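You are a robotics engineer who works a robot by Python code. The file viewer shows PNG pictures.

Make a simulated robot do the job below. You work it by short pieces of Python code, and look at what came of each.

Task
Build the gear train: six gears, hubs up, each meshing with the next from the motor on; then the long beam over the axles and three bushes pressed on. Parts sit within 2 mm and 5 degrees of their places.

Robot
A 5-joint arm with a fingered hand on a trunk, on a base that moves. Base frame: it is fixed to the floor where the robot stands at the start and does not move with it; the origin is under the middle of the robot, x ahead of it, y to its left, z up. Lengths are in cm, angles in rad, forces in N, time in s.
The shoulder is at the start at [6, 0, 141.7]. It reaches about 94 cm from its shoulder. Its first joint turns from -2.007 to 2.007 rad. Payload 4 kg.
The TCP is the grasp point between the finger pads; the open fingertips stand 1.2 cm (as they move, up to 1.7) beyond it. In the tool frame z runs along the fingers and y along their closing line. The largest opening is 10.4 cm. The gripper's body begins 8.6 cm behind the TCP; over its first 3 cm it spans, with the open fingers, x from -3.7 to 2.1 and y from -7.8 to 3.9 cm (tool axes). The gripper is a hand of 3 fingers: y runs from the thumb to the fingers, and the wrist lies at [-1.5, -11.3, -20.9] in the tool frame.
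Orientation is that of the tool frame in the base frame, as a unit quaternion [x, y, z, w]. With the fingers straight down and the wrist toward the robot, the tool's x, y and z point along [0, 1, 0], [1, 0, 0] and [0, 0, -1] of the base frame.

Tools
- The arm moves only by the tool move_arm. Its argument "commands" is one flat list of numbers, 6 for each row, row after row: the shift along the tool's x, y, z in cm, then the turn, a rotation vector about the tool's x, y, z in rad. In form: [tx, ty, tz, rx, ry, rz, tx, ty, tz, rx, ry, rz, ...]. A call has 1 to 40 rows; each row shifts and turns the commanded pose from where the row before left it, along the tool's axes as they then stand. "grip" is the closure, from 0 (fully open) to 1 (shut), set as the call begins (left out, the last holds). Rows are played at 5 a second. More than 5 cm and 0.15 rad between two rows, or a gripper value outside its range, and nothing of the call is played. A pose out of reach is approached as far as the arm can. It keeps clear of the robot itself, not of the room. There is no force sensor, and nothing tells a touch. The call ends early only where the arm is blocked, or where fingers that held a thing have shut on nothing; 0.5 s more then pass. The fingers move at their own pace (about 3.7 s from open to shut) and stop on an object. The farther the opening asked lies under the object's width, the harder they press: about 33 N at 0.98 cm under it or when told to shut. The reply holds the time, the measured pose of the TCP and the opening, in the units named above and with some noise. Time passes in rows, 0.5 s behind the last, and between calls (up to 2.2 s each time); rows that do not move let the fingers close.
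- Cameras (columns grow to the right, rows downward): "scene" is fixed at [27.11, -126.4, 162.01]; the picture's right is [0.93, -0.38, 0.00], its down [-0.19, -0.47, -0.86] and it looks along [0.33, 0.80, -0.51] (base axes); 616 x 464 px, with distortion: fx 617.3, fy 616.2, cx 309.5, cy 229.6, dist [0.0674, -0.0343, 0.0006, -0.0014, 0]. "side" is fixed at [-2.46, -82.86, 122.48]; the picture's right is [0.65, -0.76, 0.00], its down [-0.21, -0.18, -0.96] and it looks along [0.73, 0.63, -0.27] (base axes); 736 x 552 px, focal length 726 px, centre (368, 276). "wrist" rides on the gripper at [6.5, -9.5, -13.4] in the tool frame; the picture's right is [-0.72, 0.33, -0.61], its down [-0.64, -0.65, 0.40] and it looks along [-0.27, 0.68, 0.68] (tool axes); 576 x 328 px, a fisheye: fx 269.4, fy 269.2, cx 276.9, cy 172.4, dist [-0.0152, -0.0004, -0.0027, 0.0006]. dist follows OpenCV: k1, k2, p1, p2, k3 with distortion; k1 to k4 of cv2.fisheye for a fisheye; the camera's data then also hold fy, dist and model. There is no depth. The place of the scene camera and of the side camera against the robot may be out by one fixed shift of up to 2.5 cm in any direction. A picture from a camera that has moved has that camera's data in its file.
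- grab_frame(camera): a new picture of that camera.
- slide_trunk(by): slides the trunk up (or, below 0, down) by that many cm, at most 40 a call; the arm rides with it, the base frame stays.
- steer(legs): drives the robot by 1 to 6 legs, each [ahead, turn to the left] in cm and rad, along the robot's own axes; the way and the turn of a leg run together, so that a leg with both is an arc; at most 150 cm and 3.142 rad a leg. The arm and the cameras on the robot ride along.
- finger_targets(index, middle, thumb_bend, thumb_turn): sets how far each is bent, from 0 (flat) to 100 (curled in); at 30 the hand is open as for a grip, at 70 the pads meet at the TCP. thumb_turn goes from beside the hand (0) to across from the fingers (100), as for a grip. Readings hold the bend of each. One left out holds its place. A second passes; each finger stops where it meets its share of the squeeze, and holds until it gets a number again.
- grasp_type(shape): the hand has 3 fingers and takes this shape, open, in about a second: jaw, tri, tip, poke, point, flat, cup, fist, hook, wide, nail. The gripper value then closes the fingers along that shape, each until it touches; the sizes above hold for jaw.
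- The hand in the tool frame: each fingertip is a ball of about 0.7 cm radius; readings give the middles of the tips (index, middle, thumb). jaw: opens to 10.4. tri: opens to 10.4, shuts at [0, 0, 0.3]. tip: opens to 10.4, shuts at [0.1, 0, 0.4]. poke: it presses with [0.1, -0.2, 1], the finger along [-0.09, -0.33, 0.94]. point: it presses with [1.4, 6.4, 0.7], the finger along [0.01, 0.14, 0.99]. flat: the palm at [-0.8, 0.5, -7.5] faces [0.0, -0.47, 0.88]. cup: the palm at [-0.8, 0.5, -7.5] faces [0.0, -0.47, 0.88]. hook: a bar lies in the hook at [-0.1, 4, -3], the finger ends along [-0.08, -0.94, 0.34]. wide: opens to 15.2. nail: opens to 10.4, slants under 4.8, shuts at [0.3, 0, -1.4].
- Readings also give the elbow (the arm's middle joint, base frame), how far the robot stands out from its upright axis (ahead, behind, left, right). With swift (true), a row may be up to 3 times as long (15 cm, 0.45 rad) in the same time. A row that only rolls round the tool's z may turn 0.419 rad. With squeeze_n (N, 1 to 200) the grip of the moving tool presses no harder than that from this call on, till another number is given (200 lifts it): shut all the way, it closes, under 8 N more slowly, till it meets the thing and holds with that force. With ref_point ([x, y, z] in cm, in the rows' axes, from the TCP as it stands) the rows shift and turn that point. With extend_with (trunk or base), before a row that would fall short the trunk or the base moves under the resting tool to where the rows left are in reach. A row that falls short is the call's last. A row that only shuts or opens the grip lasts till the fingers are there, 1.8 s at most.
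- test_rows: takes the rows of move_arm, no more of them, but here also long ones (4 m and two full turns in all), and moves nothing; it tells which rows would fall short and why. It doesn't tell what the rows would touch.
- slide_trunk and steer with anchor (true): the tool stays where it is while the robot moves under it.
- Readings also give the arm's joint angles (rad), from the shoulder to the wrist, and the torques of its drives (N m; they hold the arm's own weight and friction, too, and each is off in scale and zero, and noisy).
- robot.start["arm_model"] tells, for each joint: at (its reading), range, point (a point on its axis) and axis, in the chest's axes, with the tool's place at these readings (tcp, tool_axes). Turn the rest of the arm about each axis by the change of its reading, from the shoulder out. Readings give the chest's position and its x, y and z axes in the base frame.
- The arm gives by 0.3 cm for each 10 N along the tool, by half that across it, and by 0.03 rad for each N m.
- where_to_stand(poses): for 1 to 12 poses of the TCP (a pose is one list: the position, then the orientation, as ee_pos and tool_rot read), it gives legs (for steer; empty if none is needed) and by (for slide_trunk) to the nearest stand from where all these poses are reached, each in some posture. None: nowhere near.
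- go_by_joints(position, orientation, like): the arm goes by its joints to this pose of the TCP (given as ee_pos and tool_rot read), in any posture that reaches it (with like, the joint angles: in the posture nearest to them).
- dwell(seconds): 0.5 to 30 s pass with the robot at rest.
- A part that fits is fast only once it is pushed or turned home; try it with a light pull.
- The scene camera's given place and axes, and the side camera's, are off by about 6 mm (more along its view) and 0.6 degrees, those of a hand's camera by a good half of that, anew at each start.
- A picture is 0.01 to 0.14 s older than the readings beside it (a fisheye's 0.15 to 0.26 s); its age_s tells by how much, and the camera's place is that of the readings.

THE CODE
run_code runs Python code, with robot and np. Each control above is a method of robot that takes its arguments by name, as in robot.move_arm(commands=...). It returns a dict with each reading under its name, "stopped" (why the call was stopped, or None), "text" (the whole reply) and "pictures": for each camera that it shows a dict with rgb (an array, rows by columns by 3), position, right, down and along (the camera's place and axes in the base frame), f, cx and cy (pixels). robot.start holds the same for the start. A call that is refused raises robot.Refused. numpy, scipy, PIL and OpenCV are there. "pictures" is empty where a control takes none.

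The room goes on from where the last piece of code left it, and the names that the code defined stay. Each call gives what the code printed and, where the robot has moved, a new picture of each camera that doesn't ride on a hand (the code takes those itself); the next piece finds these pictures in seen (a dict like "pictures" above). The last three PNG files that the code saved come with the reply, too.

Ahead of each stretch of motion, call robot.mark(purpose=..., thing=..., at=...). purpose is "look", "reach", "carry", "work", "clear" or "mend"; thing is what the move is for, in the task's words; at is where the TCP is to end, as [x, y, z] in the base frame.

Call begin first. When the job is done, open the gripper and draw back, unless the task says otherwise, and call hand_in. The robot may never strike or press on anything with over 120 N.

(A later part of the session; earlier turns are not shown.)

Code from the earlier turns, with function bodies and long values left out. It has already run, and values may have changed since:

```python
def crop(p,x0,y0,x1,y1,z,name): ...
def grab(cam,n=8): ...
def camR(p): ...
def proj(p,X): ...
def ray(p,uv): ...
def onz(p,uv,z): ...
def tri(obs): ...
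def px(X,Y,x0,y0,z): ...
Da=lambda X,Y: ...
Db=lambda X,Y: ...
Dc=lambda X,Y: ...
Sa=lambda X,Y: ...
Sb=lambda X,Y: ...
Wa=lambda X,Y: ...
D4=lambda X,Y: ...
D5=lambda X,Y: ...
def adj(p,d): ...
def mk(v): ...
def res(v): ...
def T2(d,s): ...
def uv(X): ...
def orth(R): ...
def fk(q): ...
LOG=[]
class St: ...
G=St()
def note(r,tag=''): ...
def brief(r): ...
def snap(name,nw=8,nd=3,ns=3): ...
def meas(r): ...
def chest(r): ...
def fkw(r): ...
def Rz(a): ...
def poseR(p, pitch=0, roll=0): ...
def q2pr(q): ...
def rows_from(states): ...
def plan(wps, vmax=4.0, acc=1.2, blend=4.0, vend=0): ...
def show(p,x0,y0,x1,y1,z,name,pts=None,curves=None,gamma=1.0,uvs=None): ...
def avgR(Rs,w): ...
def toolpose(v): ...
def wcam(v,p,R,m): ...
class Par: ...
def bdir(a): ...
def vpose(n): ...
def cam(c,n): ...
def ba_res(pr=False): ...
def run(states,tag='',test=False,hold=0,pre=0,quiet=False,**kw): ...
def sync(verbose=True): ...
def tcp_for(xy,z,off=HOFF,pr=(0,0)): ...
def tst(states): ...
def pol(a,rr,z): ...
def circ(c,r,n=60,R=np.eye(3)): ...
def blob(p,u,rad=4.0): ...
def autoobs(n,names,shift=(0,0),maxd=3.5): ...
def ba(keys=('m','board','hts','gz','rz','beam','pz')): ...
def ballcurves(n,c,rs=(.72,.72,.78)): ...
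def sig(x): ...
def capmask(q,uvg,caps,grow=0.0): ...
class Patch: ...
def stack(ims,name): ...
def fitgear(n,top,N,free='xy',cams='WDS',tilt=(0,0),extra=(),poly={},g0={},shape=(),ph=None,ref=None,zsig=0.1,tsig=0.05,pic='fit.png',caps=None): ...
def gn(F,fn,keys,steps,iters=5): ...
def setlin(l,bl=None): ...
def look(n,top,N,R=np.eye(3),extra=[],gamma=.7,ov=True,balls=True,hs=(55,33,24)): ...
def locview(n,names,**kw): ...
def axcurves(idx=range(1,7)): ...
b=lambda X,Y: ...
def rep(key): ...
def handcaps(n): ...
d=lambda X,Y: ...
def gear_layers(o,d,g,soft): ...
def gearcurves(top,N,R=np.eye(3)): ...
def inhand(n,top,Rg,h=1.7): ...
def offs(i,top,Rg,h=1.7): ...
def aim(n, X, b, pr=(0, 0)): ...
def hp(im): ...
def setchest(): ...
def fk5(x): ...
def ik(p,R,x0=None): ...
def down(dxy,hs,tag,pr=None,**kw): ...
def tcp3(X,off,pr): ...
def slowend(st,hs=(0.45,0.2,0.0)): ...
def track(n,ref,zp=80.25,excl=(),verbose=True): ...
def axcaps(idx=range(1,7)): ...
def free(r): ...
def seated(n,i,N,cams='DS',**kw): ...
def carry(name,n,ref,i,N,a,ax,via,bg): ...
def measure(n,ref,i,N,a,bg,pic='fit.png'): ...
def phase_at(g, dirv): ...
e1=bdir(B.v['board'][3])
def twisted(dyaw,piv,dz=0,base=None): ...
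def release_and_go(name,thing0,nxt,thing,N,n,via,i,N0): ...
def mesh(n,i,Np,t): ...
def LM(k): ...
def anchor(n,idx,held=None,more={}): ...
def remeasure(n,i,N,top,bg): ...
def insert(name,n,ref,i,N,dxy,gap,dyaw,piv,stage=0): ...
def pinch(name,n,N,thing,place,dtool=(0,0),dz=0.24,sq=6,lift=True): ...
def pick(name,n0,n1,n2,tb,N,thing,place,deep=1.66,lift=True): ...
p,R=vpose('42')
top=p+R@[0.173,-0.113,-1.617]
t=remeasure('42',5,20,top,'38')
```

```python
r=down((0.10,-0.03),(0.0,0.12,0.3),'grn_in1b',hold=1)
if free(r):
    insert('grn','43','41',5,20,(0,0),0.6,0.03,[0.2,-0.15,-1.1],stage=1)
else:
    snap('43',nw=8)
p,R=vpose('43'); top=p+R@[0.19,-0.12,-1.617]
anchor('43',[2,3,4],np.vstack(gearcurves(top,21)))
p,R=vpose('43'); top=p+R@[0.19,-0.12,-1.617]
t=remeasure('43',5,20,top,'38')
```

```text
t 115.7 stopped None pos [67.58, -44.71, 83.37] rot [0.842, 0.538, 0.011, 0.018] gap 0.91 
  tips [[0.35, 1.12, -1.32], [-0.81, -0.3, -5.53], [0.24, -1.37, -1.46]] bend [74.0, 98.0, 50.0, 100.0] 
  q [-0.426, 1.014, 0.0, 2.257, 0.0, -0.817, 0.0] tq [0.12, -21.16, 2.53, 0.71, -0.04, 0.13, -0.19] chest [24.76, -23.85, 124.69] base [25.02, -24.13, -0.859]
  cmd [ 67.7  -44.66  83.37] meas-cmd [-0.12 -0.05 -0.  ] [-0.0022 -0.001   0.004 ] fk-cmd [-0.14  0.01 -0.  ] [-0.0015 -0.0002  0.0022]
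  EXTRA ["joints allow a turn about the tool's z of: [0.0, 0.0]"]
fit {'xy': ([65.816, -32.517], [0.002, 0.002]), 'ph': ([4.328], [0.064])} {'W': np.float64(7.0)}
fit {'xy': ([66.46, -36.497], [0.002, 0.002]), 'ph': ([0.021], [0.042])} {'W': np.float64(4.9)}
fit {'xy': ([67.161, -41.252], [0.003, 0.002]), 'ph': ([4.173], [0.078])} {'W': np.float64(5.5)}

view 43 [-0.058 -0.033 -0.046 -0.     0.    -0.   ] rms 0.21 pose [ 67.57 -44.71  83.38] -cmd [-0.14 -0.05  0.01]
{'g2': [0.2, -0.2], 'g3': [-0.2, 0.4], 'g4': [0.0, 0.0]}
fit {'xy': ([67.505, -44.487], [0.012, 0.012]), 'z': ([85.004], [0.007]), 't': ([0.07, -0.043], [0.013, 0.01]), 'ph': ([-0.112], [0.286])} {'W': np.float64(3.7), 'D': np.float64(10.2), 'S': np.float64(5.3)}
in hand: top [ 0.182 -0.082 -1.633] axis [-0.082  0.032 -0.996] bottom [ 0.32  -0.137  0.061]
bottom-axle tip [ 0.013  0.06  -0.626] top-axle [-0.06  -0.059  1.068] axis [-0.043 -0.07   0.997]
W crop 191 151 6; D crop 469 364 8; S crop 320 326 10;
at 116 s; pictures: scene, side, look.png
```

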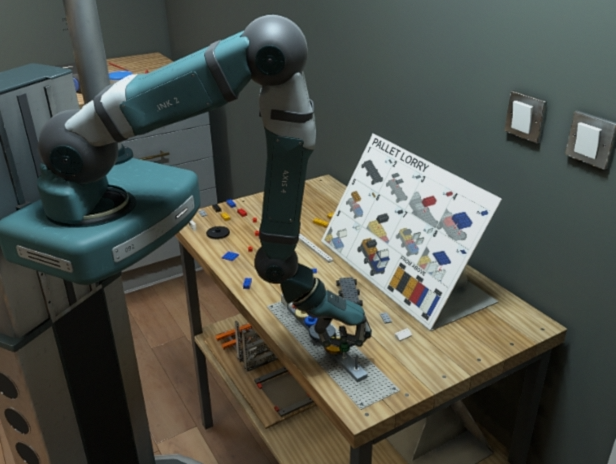

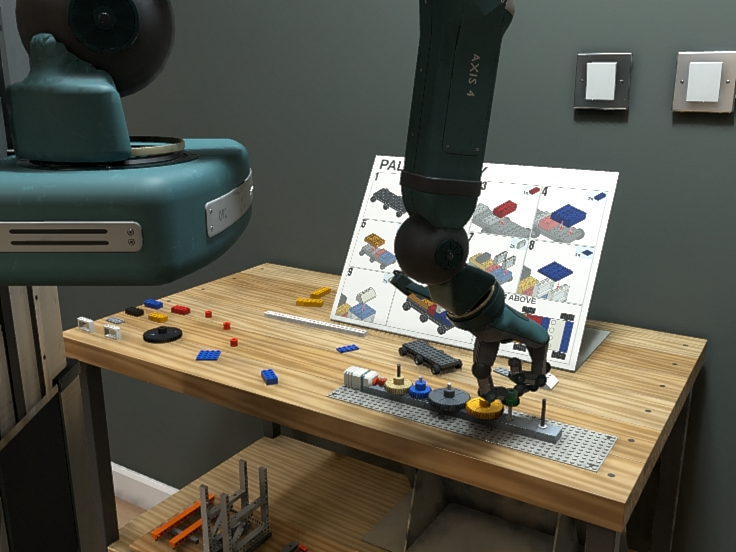

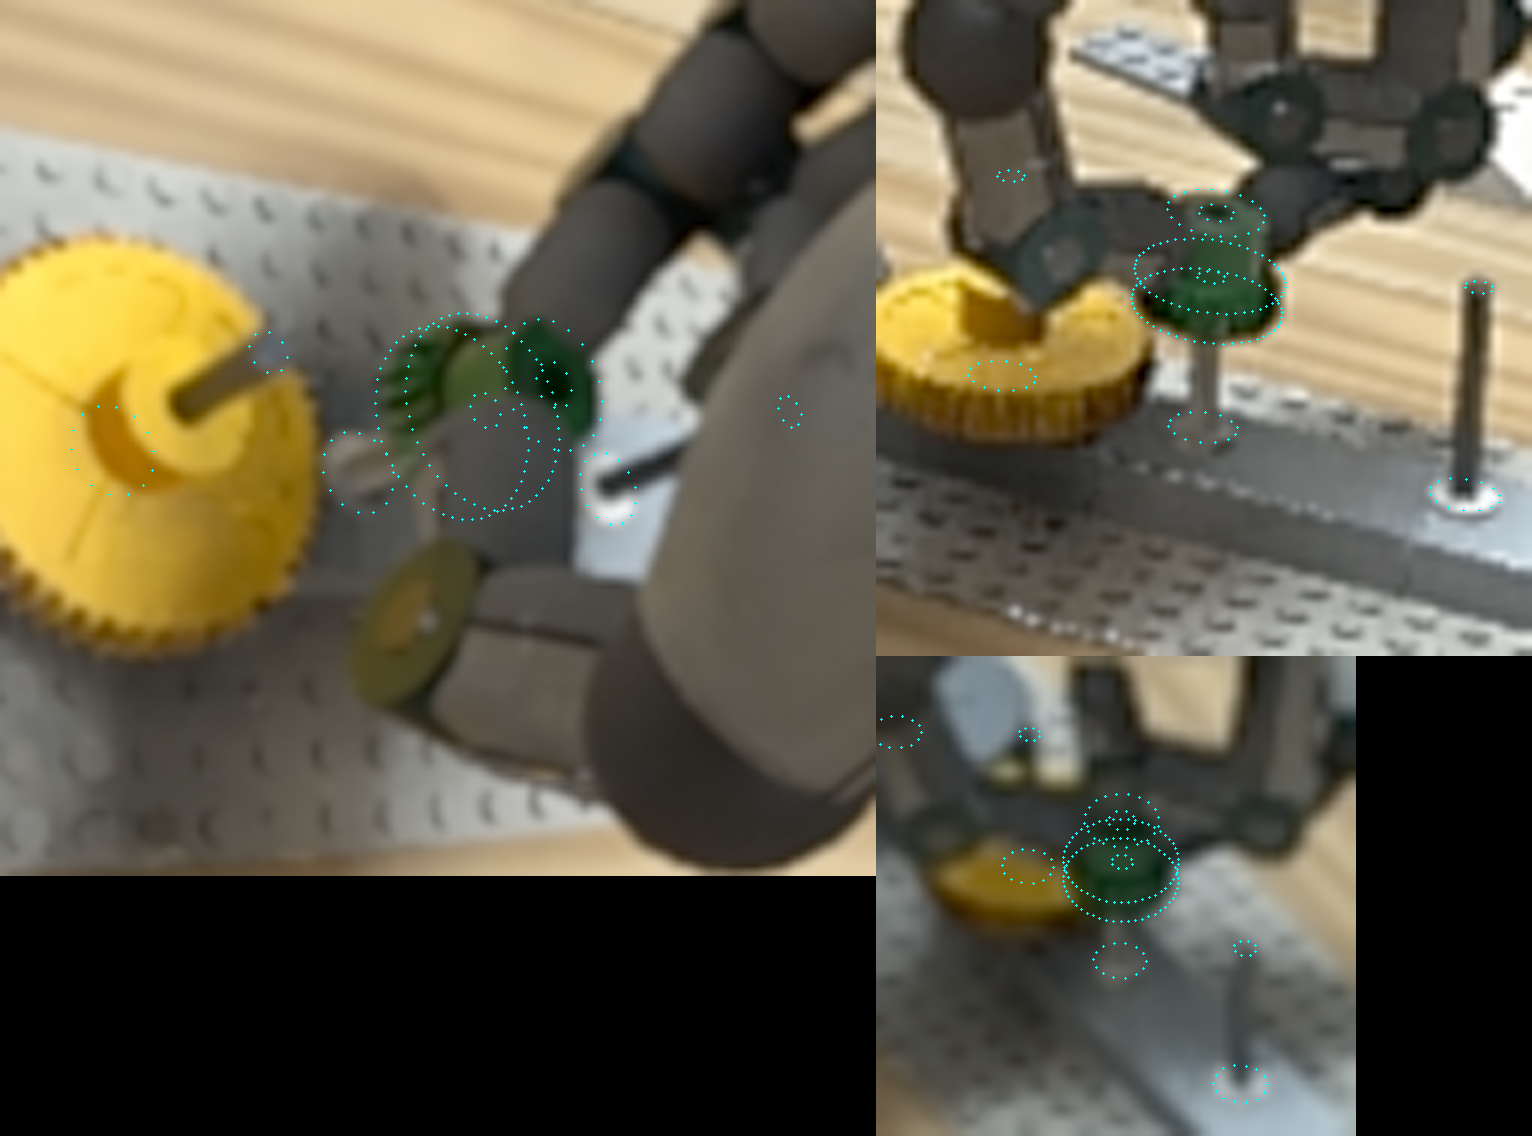

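```python
def jac(r):
    q0=np.array(r['joint angles'],float); J=[]
    p0,R0=fkw(r)
    for j in range(7):
        r2=dict(r); q=q0.copy(); q[j]+=1e-4; r2['joint angles']=q
        p,R=fkw(r2); J.append(((p+R@[0,0,-1])-(p0+R0@[0,0,-1]))/1e-4/100)
    return np.array(J)
LG=dict(LOG)
def force(r,r0):
    J=jac(r); d=np.array(r['joint torques'])-np.array(r0['joint torques']); w=1/np.array([.2,.6,.15,.3,.02,.05,.02])
    F=np.linalg.lstsq(-J*w[:,None],d*w,rcond=None)[0]
    rad=np.r_[fkw(r)[0][:2]-G.sh,0]; rad/=np.linalg.norm(rad)
    print('F',F.round(1),'radial',(F@rad).round(1),'res',((d+J@F)*w).round(1)); return F
print(jac(G.r).round(3))
for a_,b_ in [('tan_seat','tan_open'),('gry_in2','gry_open'),('yel_seat','yel_open'),('yel_in2','yel_open'),('grn_close','grn_down'),('blu_close','blu_down'),('grn_in1','grn_carry'),('grn_in1b','grn_carry')]:
    print(a_,end=' '); force(LG[a_],LG[b_])
for tag,r_ in LOG[-22:]:
    if 'cmd' in r_: print(tag,(meas(r_)[0]-r_['cmd'][0]).round(2),(fkw(r_)[0]-r_['cmd'][0]).round(2),chest(r_)[0])
print(G.r['text'])
```

```text
[[-0.162 -0.389  0.   ]
 [-0.366  0.169 -0.421]
 [ 0.     0.     0.   ]
 [-0.5    0.231 -0.113]
 [ 0.     0.     0.   ]
 [-0.177  0.081 -0.122]
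 [ 0.023  0.022  0.01 ]]
tan_seat F [1.2 0.  1.7] radial 1.2 res [ 0.2  0.1 -0.2  0.  -1.   0.   0.2]
gry_in2 F [ 3.6 -0.1 -1.1] radial 3.5 res [ 0.5  1.5  0.4  0.3  1.  -0.3  0.7]
yel_seat F [ 2.6 -0.6  0.5] radial 2.6 res [0.8 0.6 0.4 0.1 0.  0.  1.1]
yel_in2 F [0.9 4.  1.4] radial -0.5 res [-0.8  1.4 -0.1  0.5  1.  -0.7 -1.1]
grn_close F [-0.6 -0.4  3.9] radial -0.8 res [ 0.6  0.8 -0.1 -1.2  0.5  0.5  1.4]
blu_close F [-0.8  0.2  3.8] radial -0.9 res [ 0.3  0.5 -0.2 -0.8  0.   0.3  0.7]
grn_in1 F [ 2.1 -1.   2.1] radial 2.3 res [ 0.5  1.2  0.3  0.4 -2.  -0.3  0.8]
grn_in1b F [ 3.8 -0.2  0. ] radial 3.6 res [-0.9 -0.   0.   0.1 -2.  -0.3 -1.3]
gry_lift [-0.07 -0.01 -0.08] [-0.09  0.05 -0.13] [ 24.77 -23.86 124.66]
gry_carry [-0.03 -0.07 -0.09] [-0.05 -0.05 -0.11] [ 24.77 -23.87 124.66]
gry_in1 [ 0.    0.05 -0.05] [-0.11 -0.05 -0.14] [ 24.76 -23.87 124.66]
gry_in2 [-0.16 -0.09  0.  ] [-0.14 -0.04 -0.09] [ 24.79 -23.87 124.66]
gry_twist [ 0.04 -0.11 -0.05] [-0.11 -0.08 -0.1 ] [ 24.77 -23.86 124.66]
gry_seat [ 0.1  -0.18 -0.06] [-0.03 -0.1  -0.05] [ 24.77 -23.86 124.66]
gry_open [ 0.1  -0.17 -0.07] [-0.03 -0.1  -0.05] [ 24.77 -23.87 124.66]
yel_hover [-0.09 -0.02  0.07] [-0.03  0.   -0.04] [ 24.78 -23.86 124.66]
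yel_down [ 0.03  0.01 -0.11] [-0.07  0.01 -0.13] [ 24.77 -23.87 124.66]
yel_close [ 0.   -0.09  0.04] [-0.05  0.03 -0.05] [ 24.76 -23.87 124.66]
yel_carry [-0.01  0.11 -0.18] [-0.06  0.13 -0.23] [ 24.77 -23.88 124.66]
yel_in1 [-0.06  0.03 -0.15] [-0.03 -0.01 -0.21] [ 24.77 -23.88 124.66]
yel_in2 [-0.1  -0.1  -0.01] [-0.06 -0.22  0.03] [ 24.8  -23.92 124.74]
yel_seat [-0.06 -0.    0.02] [-0.07 -0.08  0.  ] [ 24.81 -23.96 124.74]
yel_open [-0.12  0.01 -0.11] [-0.15 -0.04  0.02] [ 24.78 -23.96 124.74]
grn_hover [ 0.24 -0.11  0.09] [ 0.13 -0.11  0.12] [ 24.8  -23.95 124.74]
grn_down [-0.   -0.09 -0.05] [ 0.06 -0.12  0.03] [ 24.8  -23.95 124.74]
grn_close [-0.12 -0.04  0.02] [ 0.04 -0.12  0.09] [ 24.77 -23.97 124.74]
grn_lift [-0.03  0.   -0.21] [ 0.   -0.14 -0.15] [ 24.79 -23.95 124.74]
grn_carry [ 0.21 -0.18 -0.02] [ 0.08 -0.13  0.01] [ 24.78 -23.97 124.74]
grn_in1 [ 0.08 -0.11 -0.14] [-0.06  0.09 -0.11] [ 24.77 -23.86 124.69]
grn_in1b [-0.12 -0.05 -0.  ] [-0.14  0.01 -0.  ] [ 24.76 -23.85 124.69]
t: 115.7
ee_pos: [67.58, -44.71, 83.37]
tool_rot: [0.842, 0.538, 0.011, 0.018]
finger_gap: 0.91
shape: nail
bend: [74.0, 98.0, 50.0, 100.0]
fingertips: [[0.35, 1.12, -1.32], [-0.81, -0.3, -5.53], [0.24, -1.37, -1.46]]
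joint angles: [-0.426, 1.014, 0.0, 2.257, 0.0, -0.817, 0.0]
joint torques: [0.12, -21.16, 2.53, 0.71, -0.04, 0.13, -0.19]
elbow: [56.48, -41.4, 139.54]
joints allow a turn about the tool's z of: [0.0, 0.0]
trunk travel left (down, up): [-76.0, 23.0]
robot x, y, heading: [25.02, -24.13, -0.859]
stands out: [48.8, 28.6, 32.6, 32.6]
chest position: [24.76, -23.85, 124.69]
chest axes: [[0.654, -0.7565, -0.0002], [0.7565, 0.654, -0.0003], [0.0004, 0.0, 1.0]]
at 116 s; pictures: none, as the robot has not moved
```

```python
piv=np.array([0.2,-0.15,-1.1]); h=G.p[2]-82.05
st=[twisted(0.03*min(1,x/(h-0.45)),piv,-x)+np.r_[0.07,-0.01,0,0,0] for x in (0.15,0.5,h-0.45,h-0.22,h)]
r=run(st,'grn_in2',hold=1); F=force(r,LG['grn_carry'])
if F[2]<2.5 and fkw(r)[0][2]-G.p[2]<0.14:
    r=down((0,0),(0.2,0.42),'grn_seat',hold=2); F=force(r,LG['grn_carry'])
snap('44',nw=8)
p,R=vpose('44'); top=p+R@[0.19,-0.12,-1.617]
anchor('44',[2,3,4],np.vstack(gearcurves(top,21)))
p,R=vpose('44'); top=p+R@[0.19,-0.12,-1.617]
t=remeasure('44',5,20,top,'38')
```

```text
t 117.0 stopped None pos [67.77, -44.82, 82.02] rot [0.833, 0.552, 0.002, 0.024] gap 0.87 
  tips [[0.33, 1.14, -1.44], [-0.79, -0.15, -5.81], [0.24, -1.37, -1.46]] bend [74.0, 100.0, 50.0, 100.0] 
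  q [-0.429, 1.054, 0.0, 2.229, 0.0, -0.829, -0.037] tq [0.02, -20.15, 2.51, 0.52, -0.05, 0.03, -0.17] chest [24.76, -23.85, 124.69] base [25.02, -24.14, -0.859]
  cmd [ 67.77 -44.69  82.05] meas-cmd [-0.   -0.13 -0.03] [-0.0025 -0.0008  0.0016] fk-cmd [-0.12 -0.01  0.05] [-0.0015 -0.0012  0.001 ]
  EXTRA ["joints allow a turn about the tool's z of: [0.0, 0.0]"]
F [ 3.  -0.2  0.6] radial 2.8 res [-0.8  1.7 -0.1  0.7 -2.5 -0.8 -1.1]
t 117.9 stopped None pos [67.75, -44.65, 81.63] rot [0.834, 0.552, 0.002, 0.023] gap 0.87 
  tips [[0.33, 1.14, -1.44], [-0.79, -0.15, -5.81], [0.24, -1.37, -1.46]] bend [74.0, 100.0, 50.0, 100.0] 
  q [-0.429, 1.068, 0.0, 2.22, 0.0, -0.834, -0.037] tq [-0.09, -19.56, 2.54, 1.29, -0.03, 0.35, -0.16] chest [24.77, -23.85, 124.69] base [25.02, -24.14, -0.859]
  cmd [ 67.77 -44.69  81.63] meas-cmd [-0.02  0.04 -0.  ] [-0.0008  0.0003  0.0027] fk-cmd [-0.11 -0.01  0.04] [-0.0014 -0.0012  0.0011]
  EXTRA ["joints allow a turn about the tool's z of: [0.0, 0.0]"]
F [ 4.1 -1.2  0.9] radial 4.2 res [-0.3  1.5  0.1  0.5 -1.5 -0.6 -0.4]
fit {'xy': ([65.891, -32.545], [0.002, 0.002]), 'ph': ([4.238], [0.052])} {'W': np.float64(7.0)}
fit {'xy': ([66.528, -36.525], [0.002, 0.001]), 'ph': ([-0.097], [0.035])} {'W': np.float64(4.3)}
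fit {'xy': ([67.224, -41.271], [0.002, 0.002]), 'ph': ([4.55], [0.068])} {'W': np.float64(5.5)}

view 44 [-0.122 -0.009 -0.043 -0.    -0.     0.   ] rms 0.21 pose [ 67.6  -44.7   81.64] -cmd [-0.17 -0.01  0.01]
{'g2': [0.1, -0.2], 'g3': [-0.3, 0.4], 'g4': [0.1, -0.0]}
fit {'xy': ([67.598, -44.463], [0.014, 0.015]), 'z': ([83.246], [0.012]), 't': ([0.032, 0.045], [0.012, 0.013]), 'ph': ([3.082], [0.322])} {'W': np.float64(3.4), 'D': np.float64(8.4), 'S': np.float64(4.1)}
in hand: top [ 0.184 -0.032 -1.611] axis [-0.035  0.095 -0.995] bottom [ 0.243 -0.194  0.081]
bottom-axle tip [-0.043  0.019 -2.387] top-axle [ 0.034 -0.035 -0.69 ] axis [ 0.045 -0.032  0.998]
W crop 191 150 6; D crop 469 377 8; S crop 320 333 10;
at 118 s; pictures: scene, side, look.png
```

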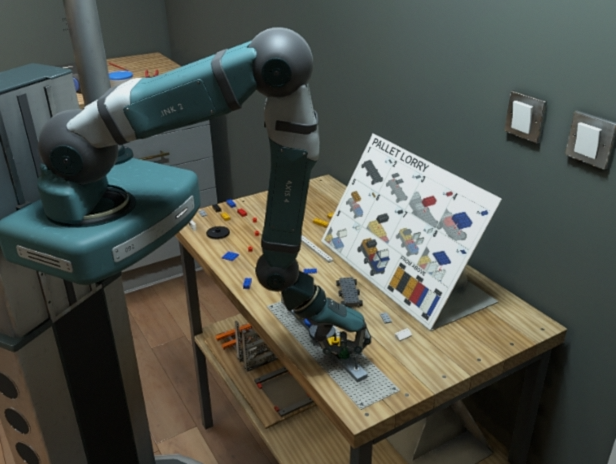

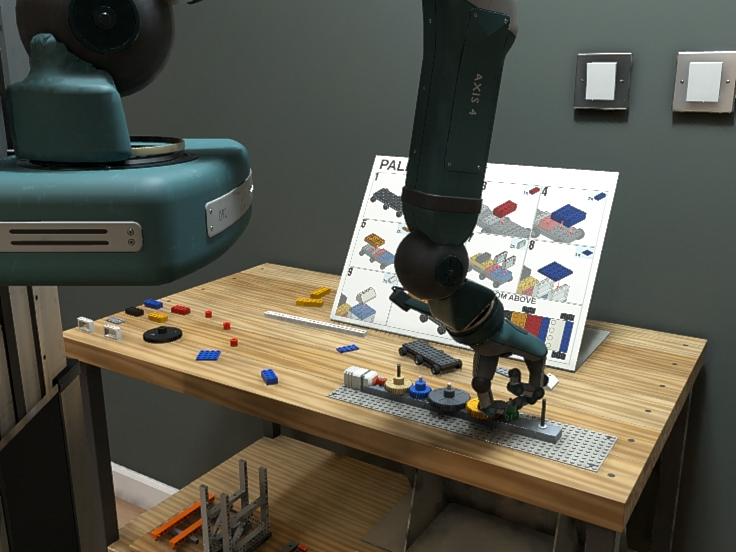

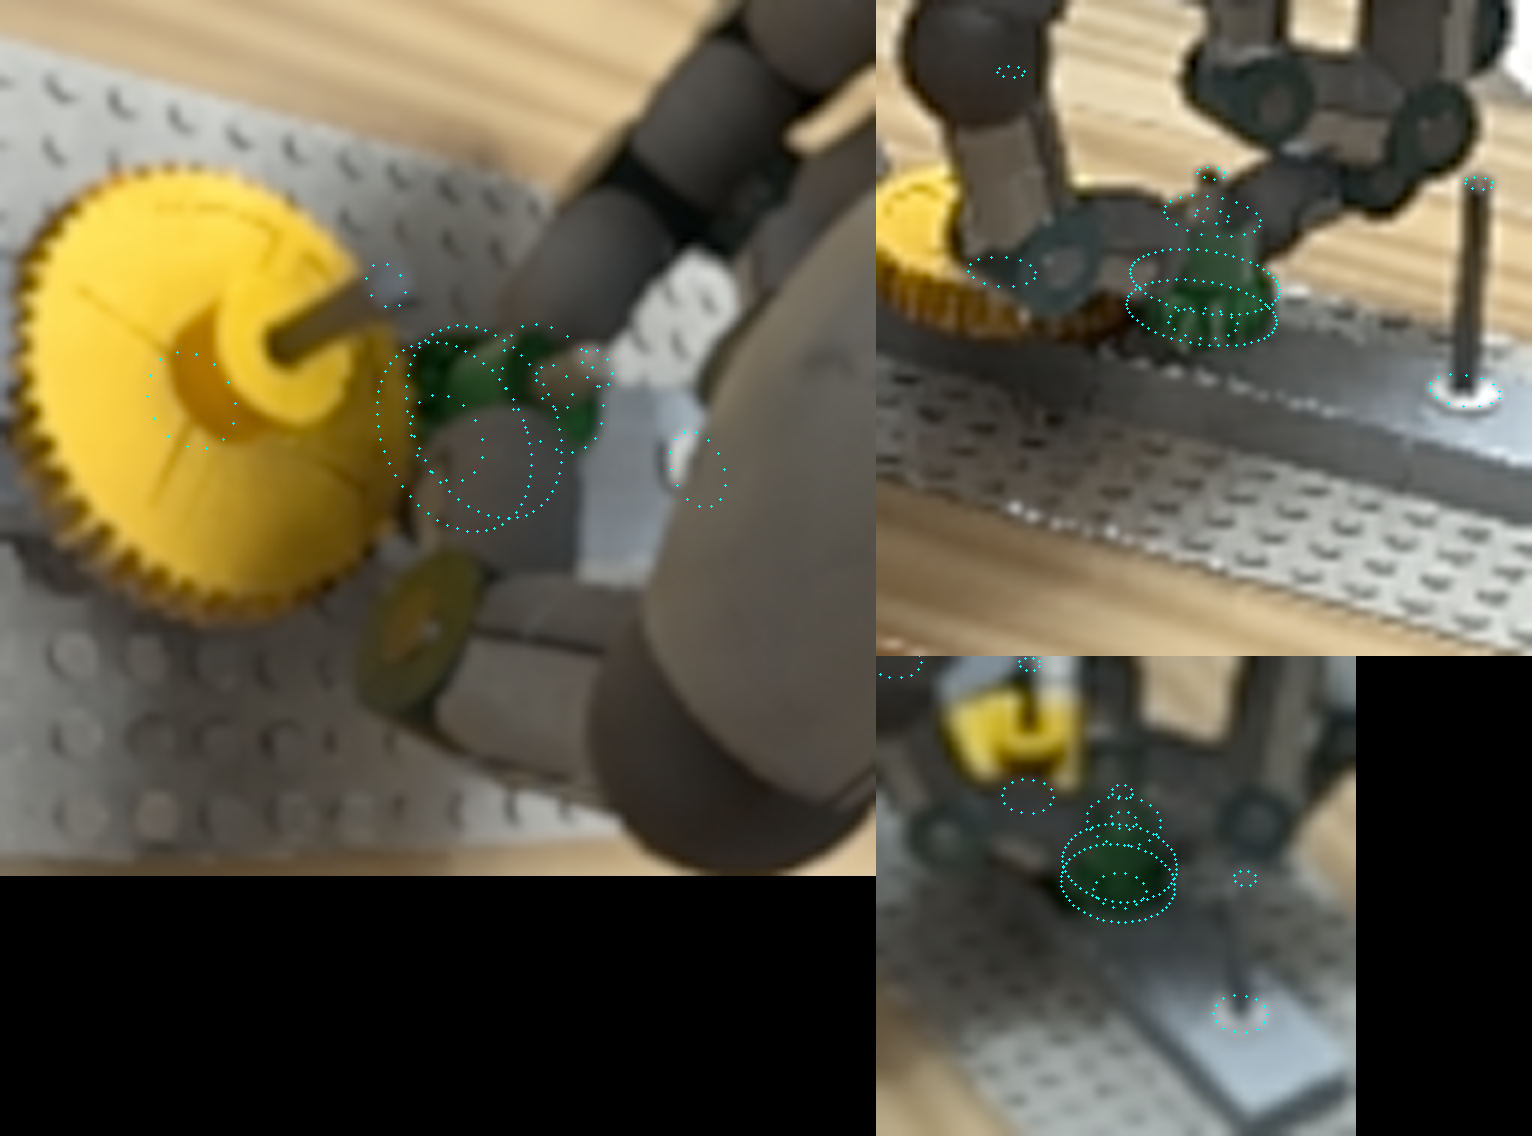

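```python
tb=release_and_go('grn','green gear','blk','black gear',60,'45',[[70.5,-22,87]],5,20)
```

```text
cmd [ 67.77 -44.69  81.63] meas-cmd [-0.16 -0.19 -0.  ] [-0.0008  0.0003  0.0027] fk-cmd [-0.2   0.03  0.05] [-0.0017  0.0001  0.0028]
  EXTRA ["joints allow a turn about the tool's z of: [0.0, 0.0]"]
t 124.3 stopped None pos [58.88, 13.4, 82.18] rot [0.32, 0.947, 0.021, 0.008] gap 3.23 
  tips [[0.29, 2.33, -1.32], [-0.79, -0.37, -4.71], [0.12, -2.36, -1.49]] bend [70.0, 93.0, 50.0, 100.0] 
  q [-1.775, 1.082, 0.0, 1.951, 0.0, -0.579, 0.0] tq [-0.27, -24.67, 2.37, -3.3, -0.04, -0.41, -0.08] chest [24.74, -23.83, 124.69] base [25.02, -24.13, -0.859]
  cmd [58.72 13.41 82.03] meas-cmd [ 0.16 -0.01  0.15] [-0.0049 -0.0018  0.0013] fk-cmd [0.05 0.01 0.01] [-0.0015 -0.      0.0033]
  EXTRA ["joints allow a turn about the tool's z of: [0.0, 0.0]"]
fit {'xy': ([58.462, 13.347], [0.003, 0.003]), 'ph': ([1.396], [0.078])} {'W': 2.0}
in hand: top [ 0.268 -0.317  0.388] axis [-0.     0.043 -0.999] bottom [ 0.269 -0.39   2.087]
[-0.02295407 -0.05130072  0.        ]
fit {'xy': ([67.603, -44.415], [0.04, 0.027]), 'z': ([83.178], [0.024]), 't': ([0.033, -0.006], [0.013, 0.014]), 'ph': ([2.593], [0.468])} {'D': np.float64(12.2), 'S': np.float64(8.1)}
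seated 5 [ 0.039  0.013 -0.034]
at 124 s; pictures: scene, side, fit.png, a.png, w.png
```

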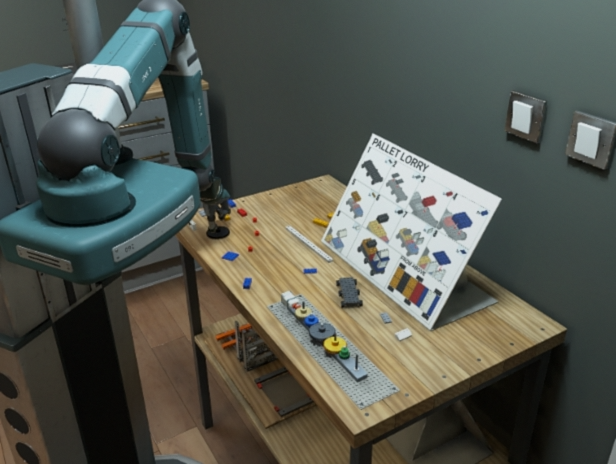

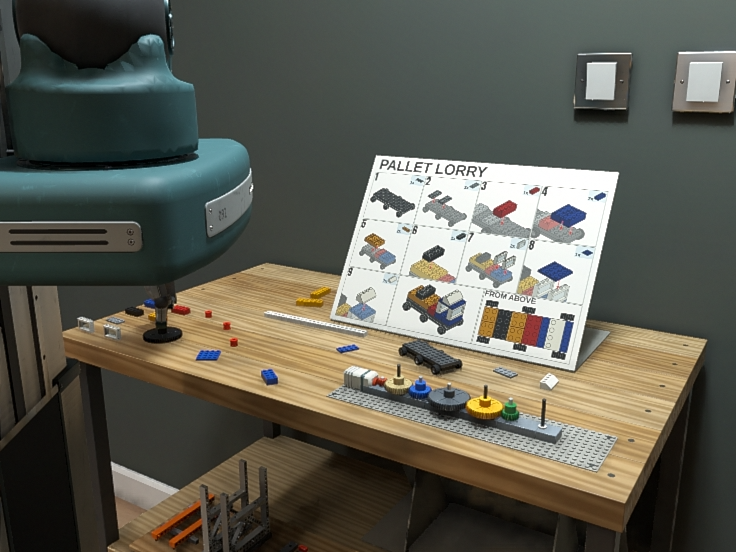

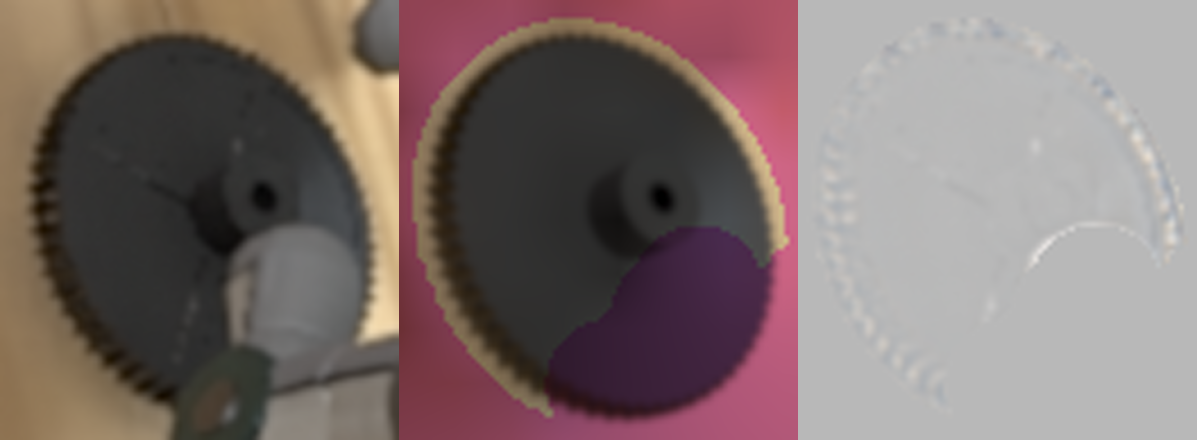

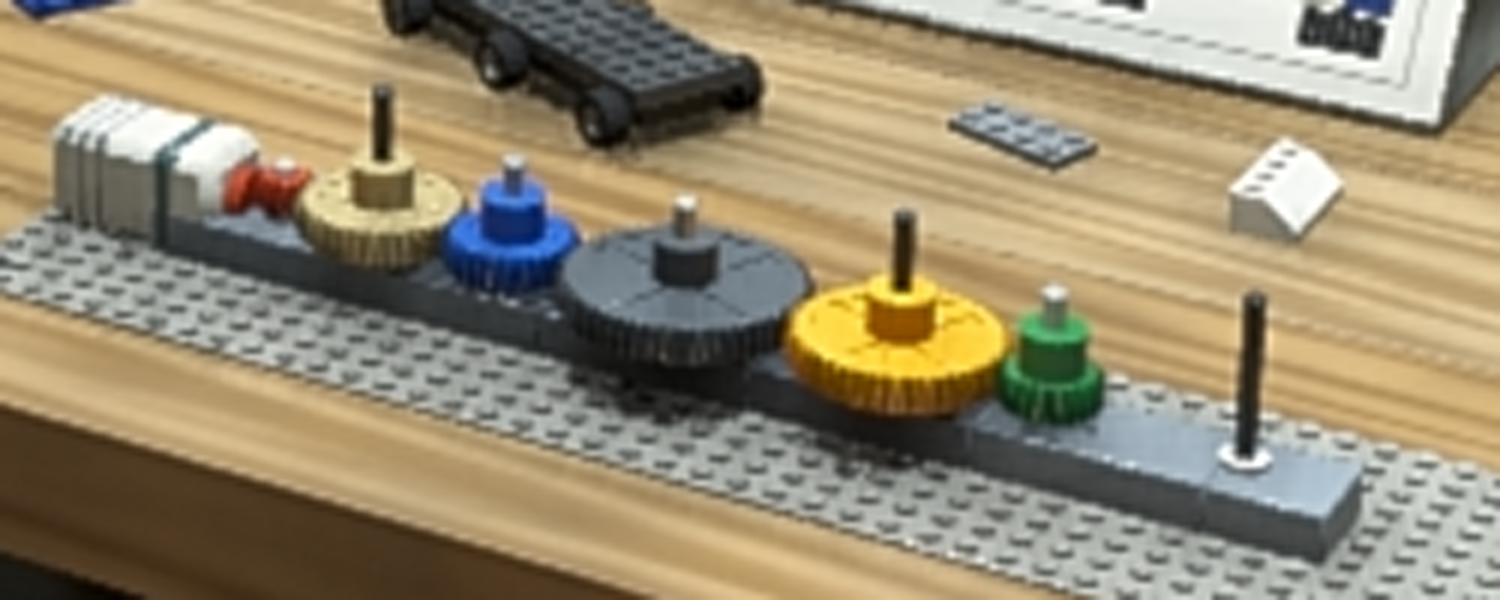

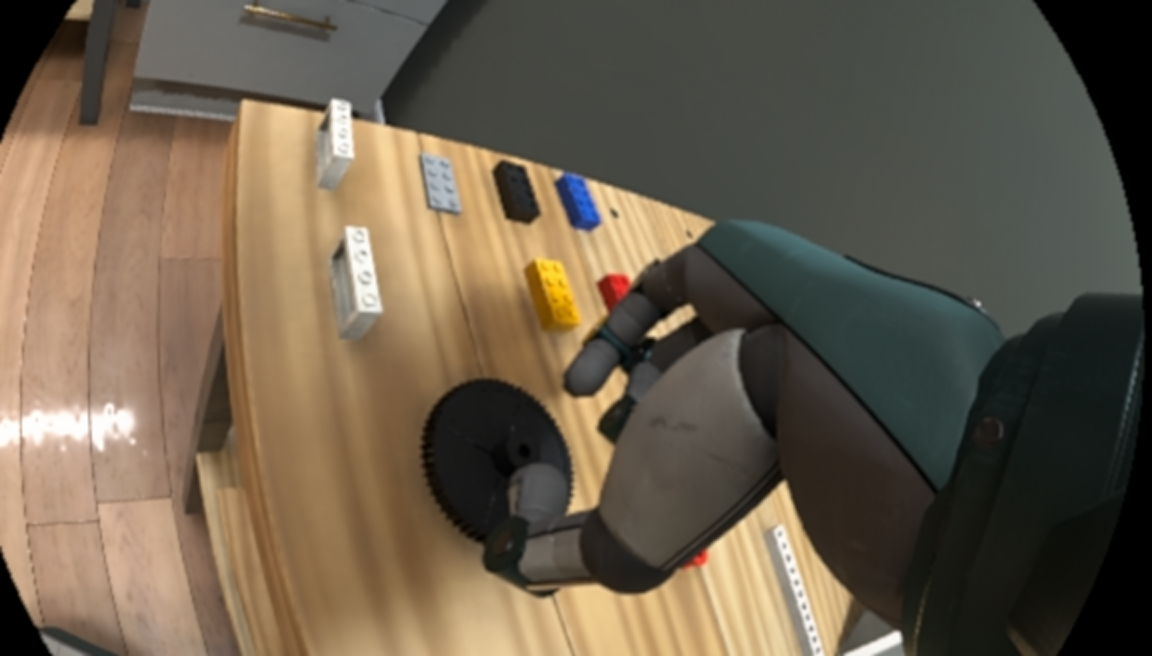

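```python
a,ax=pick('blk','45','46','47',tb,60,'black gear',LM('b6'))
```

```text
t 125.8 stopped None pos [58.61, 13.4, 80.39] rot [0.32, 0.947, 0.02, 0.007] gap 2.13 
  tips [[0.34, 1.85, -1.42], [-0.92, -0.43, -4.63], [0.18, -1.93, -1.41]] bend [72.0, 93.0, 50.0, 100.0] 
  q [-1.778, 1.131, 0.0, 1.923, 0.0, -0.602, 0.002] tq [-0.21, -26.17, 2.41, -2.82, -0.03, -0.52, -0.13] chest [24.74, -23.83, 124.69] base [25.02, -24.14, -0.859]
  cmd [58.6  13.35 80.38] meas-cmd [0.01 0.05 0.01] [-0.0024 -0.0006  0.0026] fk-cmd [-0.02  0.07 -0.03] [-0.0035  0.0012  0.0032]
  EXTRA ["joints allow a turn about the tool's z of: [0.0, 0.0]"]
fit {'xy': ([58.434, 13.363], [0.004, 0.004]), 'ph': ([1.317], [0.106])} {'W': 2.0}
in hand: top [ 0.119 -0.059 -1.368] axis [ 0.002  0.043 -0.999] bottom [ 0.116 -0.132  0.331]
t 127.8 stopped None pos [58.62, 13.04, 80.12] rot [0.32, 0.947, 0.021, 0.007] gap 0.89 
  tips [[0.35, 1.05, -1.36], [-0.85, -0.43, -5.7], [0.32, -1.27, -1.57]] bend [74.0, 99.0, 50.0, 100.0] 
  q [-1.777, 1.138, 0.0, 1.922, 0.0, -0.607, 0.0] tq [-0.35, -25.26, 2.42, -3.04, -0.05, -0.49, -0.12] chest [24.73, -23.84, 124.69] base [25.02, -24.14, -0.859]
  cmd [58.65 13.34 80.08] meas-cmd [-0.03 -0.3   0.04] [-0.0043  0.0001  0.0016] fk-cmd [-0.13 -0.08 -0.01] [-0.0026  0.      0.0016]
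  EXTRA ["joints allow a turn about the tool's z of: [0.0, 0.0]"]
t 128.7 stopped None pos [58.63, 13.29, 81.55] rot [0.32, 0.947, 0.021, 0.007] gap 0.88 
  tips [[0.35, 1.05, -1.36], [-0.9, -0.27, -5.82], [0.32, -1.27, -1.57]] bend [74.0, 100.0, 50.0, 100.0] 
  q [-1.775, 1.098, 0.0, 1.946, 0.0, -0.592, 0.0] tq [-0.12, -25.26, 2.38, -2.97, -0.06, -0.5, -0.12] chest [24.72, -23.84, 124.69] base [25.02, -24.14, -0.859]
  cmd [58.65 13.34 81.58] meas-cmd [-0.02 -0.05 -0.03] [-0.0043  0.0001  0.0016] fk-cmd [ 0.02 -0.05 -0.1 ] [-0.0037 -0.0002  0.0036]
  EXTRA ["joints allow a turn about the tool's z of: [0.0, 0.0]"]
fit {'xy': ([58.381, 13.412], [0.006, 0.007]), 't': ([-0.006, 0.032], [0.003, 0.002]), 'ph': ([4.484], [0.102])} {'W': 2.0}
in hand: top [ 0.314 -0.017 -1.567] axis [-0.021  0.068 -0.997] bottom [ 0.35  -0.132  0.129]
W crop 222 160 8; D crop 128 288 10; S crop 193 201 10;
at 129 s; pictures: scene, side, look.png
```

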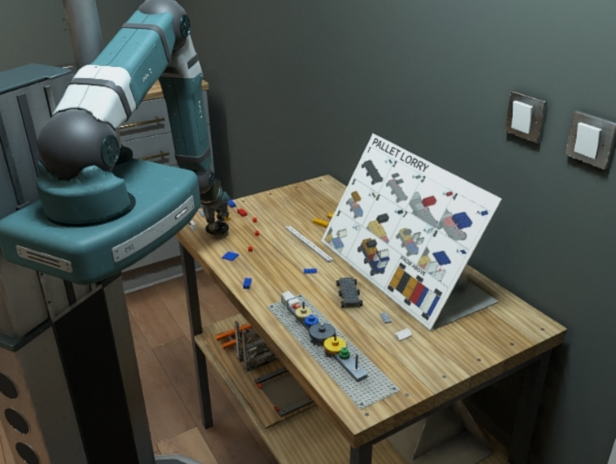

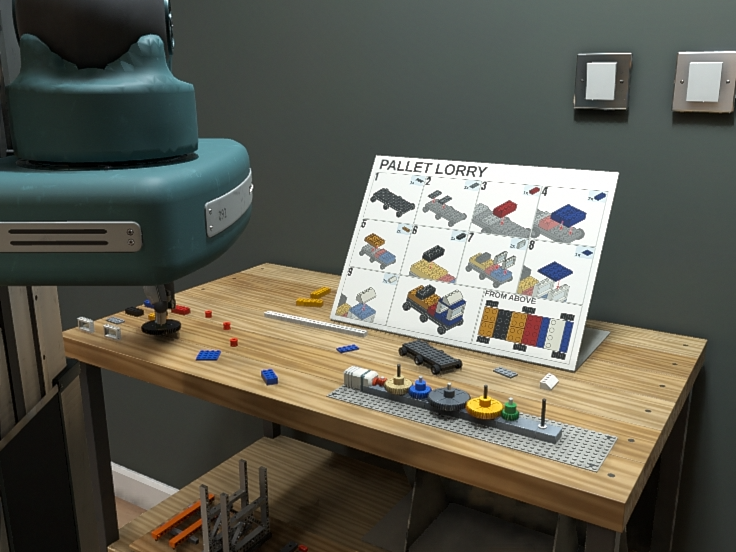

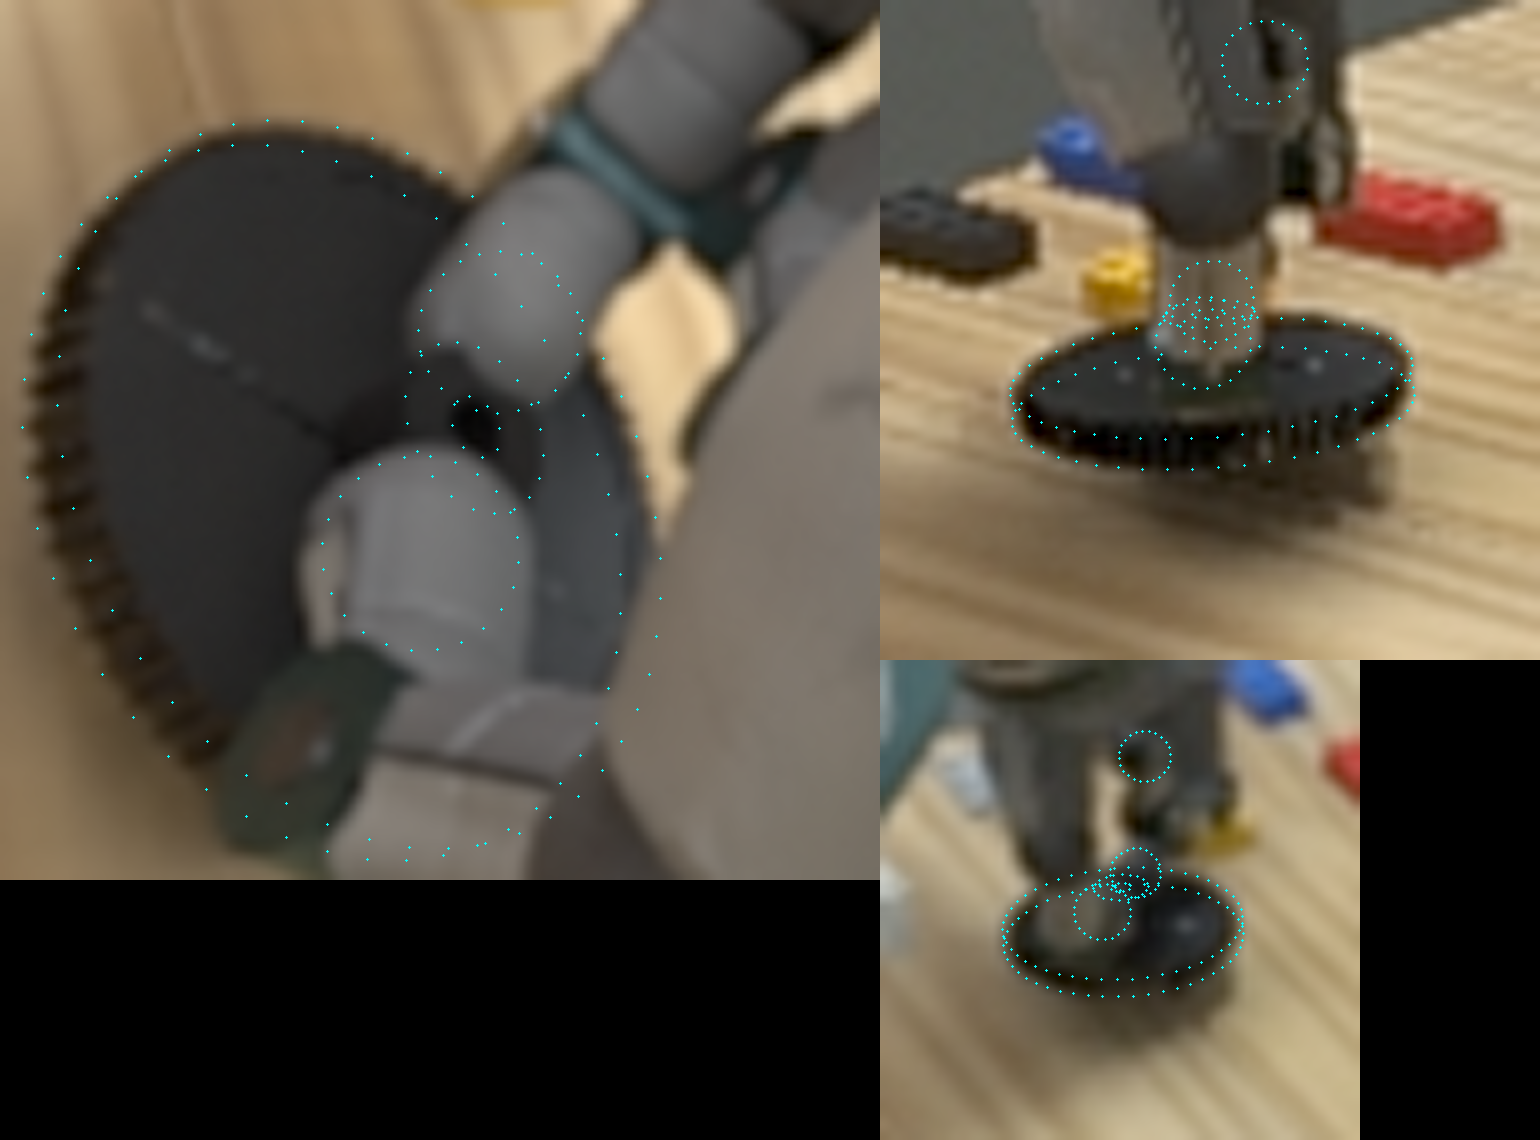

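```python
t=carry('blk','48','41',6,60,a,ax,[[70.7,-22,87.2]],'45')
anchor('48',[2,3,4,5],np.vstack(gearcurves(t[0],61)))
t=remeasure('48',6,60,t[0],'45')
dy=mesh('48',6,20,t)
```

```text
t 134.6 stopped None pos [67.96, -48.76, 85.36] rot [0.863, 0.505, 0.01, 0.017] gap 0.88 
  tips [[0.35, 1.05, -1.36], [-0.9, -0.27, -5.82], [0.32, -1.27, -1.57]] bend [74.0, 100.0, 50.0, 100.0] 
  q [-0.346, 0.949, 0.0, 2.232, 0.0, -0.726, 0.0] tq [-0.33, -22.76, 2.57, -1.79, -0.04, -0.55, -0.12] chest [24.74, -23.85, 124.69] base [25.02, -24.14, -0.859]
  cmd [ 68.11 -48.75  85.47] meas-cmd [-0.15 -0.01 -0.11] [0.0006 0.     0.0022] fk-cmd [-0.1  -0.03 -0.07] [-0.0007 -0.0002  0.0022]
  EXTRA ["joints allow a turn about the tool's z of: [0.0, 0.0]"]
track 48 53 med px 0.38 d [-0.054 -0.079  0.016 -0.     0.     0.001] pose [ 67.949 -48.834  85.414] -cmd [-0.157 -0.085 -0.053]
fit {'xy': ([68.018, -48.517], [0.006, 0.004]), 't': ([0.036, 0.012], [0.001, 0.002]), 'ph': ([0.365], [0.092])} {'W': np.float64(2.3)}
bottom-axle tip [-0.167 -0.074  0.497] top-axle [-0.148 -0.135  2.196] axis [ 0.012 -0.036  0.999]
fit {'xy': ([67.954, -48.445], [0.004, 0.003]), 'z': ([87.056], [0.004]), 't': ([0.035, 0.011], [0.001, 0.001]), 'ph': ([0.092], [0.09])} {'W': np.float64(2.4), 'D': np.float64(6.4), 'S': np.float64(3.7)}
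in hand: top [ 0.341 -0.12  -1.649] axis [-0.026  0.067 -0.997] bottom [ 0.385 -0.234  0.047]
bottom-axle tip [-0.231 -0.003  0.575] top-axle [-0.212 -0.063  2.274] axis [ 0.011 -0.035  0.999]
W crop 190 150 6; D crop 503 356 8; S crop 332 330 10; 
fit {'xy': ([66.461, -36.461], [0.002, 0.002]), 'ph': ([-0.174], [0.044])} {'W': np.float64(6.5)}
fit {'xy': ([67.176, -41.194], [0.002, 0.002]), 'ph': ([4.936], [0.058])} {'W': np.float64(7.1)}
fit {'xy': ([67.651, -44.401], [0.006, 0.005]), 'ph': ([0.829], [0.179])} {'W': np.float64(7.9)}

view 48 [-0.079 -0.055 -0.031 -0.     0.     0.   ] rms 0.18 pose [ 67.92 -48.81  85.37] -cmd [-0.18 -0.06 -0.1 ]
{'g3': [-0.1, 0.1], 'g4': [0.3, 0.1], 'g5': [-0.2, -0.1]}
fit {'xy': ([67.943, -48.424], [0.004, 0.003]), 'z': ([87.043], [0.003]), 't': ([0.041, 0.022], [0.001, 0.001]), 'ph': ([0.274], [0.077])} {'W': np.float64(2.4), 'D': np.float64(5.6), 'S': np.float64(4.2)}
in hand: top [ 0.344 -0.105 -1.681] axis [-0.025  0.079 -0.997] bottom [ 0.387 -0.24   0.013]
bottom-axle tip [-0.26   0.027  0.562] top-axle [-0.223 -0.042  2.26 ] axis [ 0.022 -0.041  0.999]
W crop 190 149 6; D crop 502 356 8; S crop 331 330 10; 
fit {'xy': ([67.563, -44.444], [0.006, 0.005]), 'ph': ([0.581], [0.157])} {'W': np.float64(7.2)}
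prev gear off [-0.001 -0.016] phase sum 0.79 turn ccw by 0.03
at 135 s; pictures: scene, side, fit.png, look.png, a.png
```

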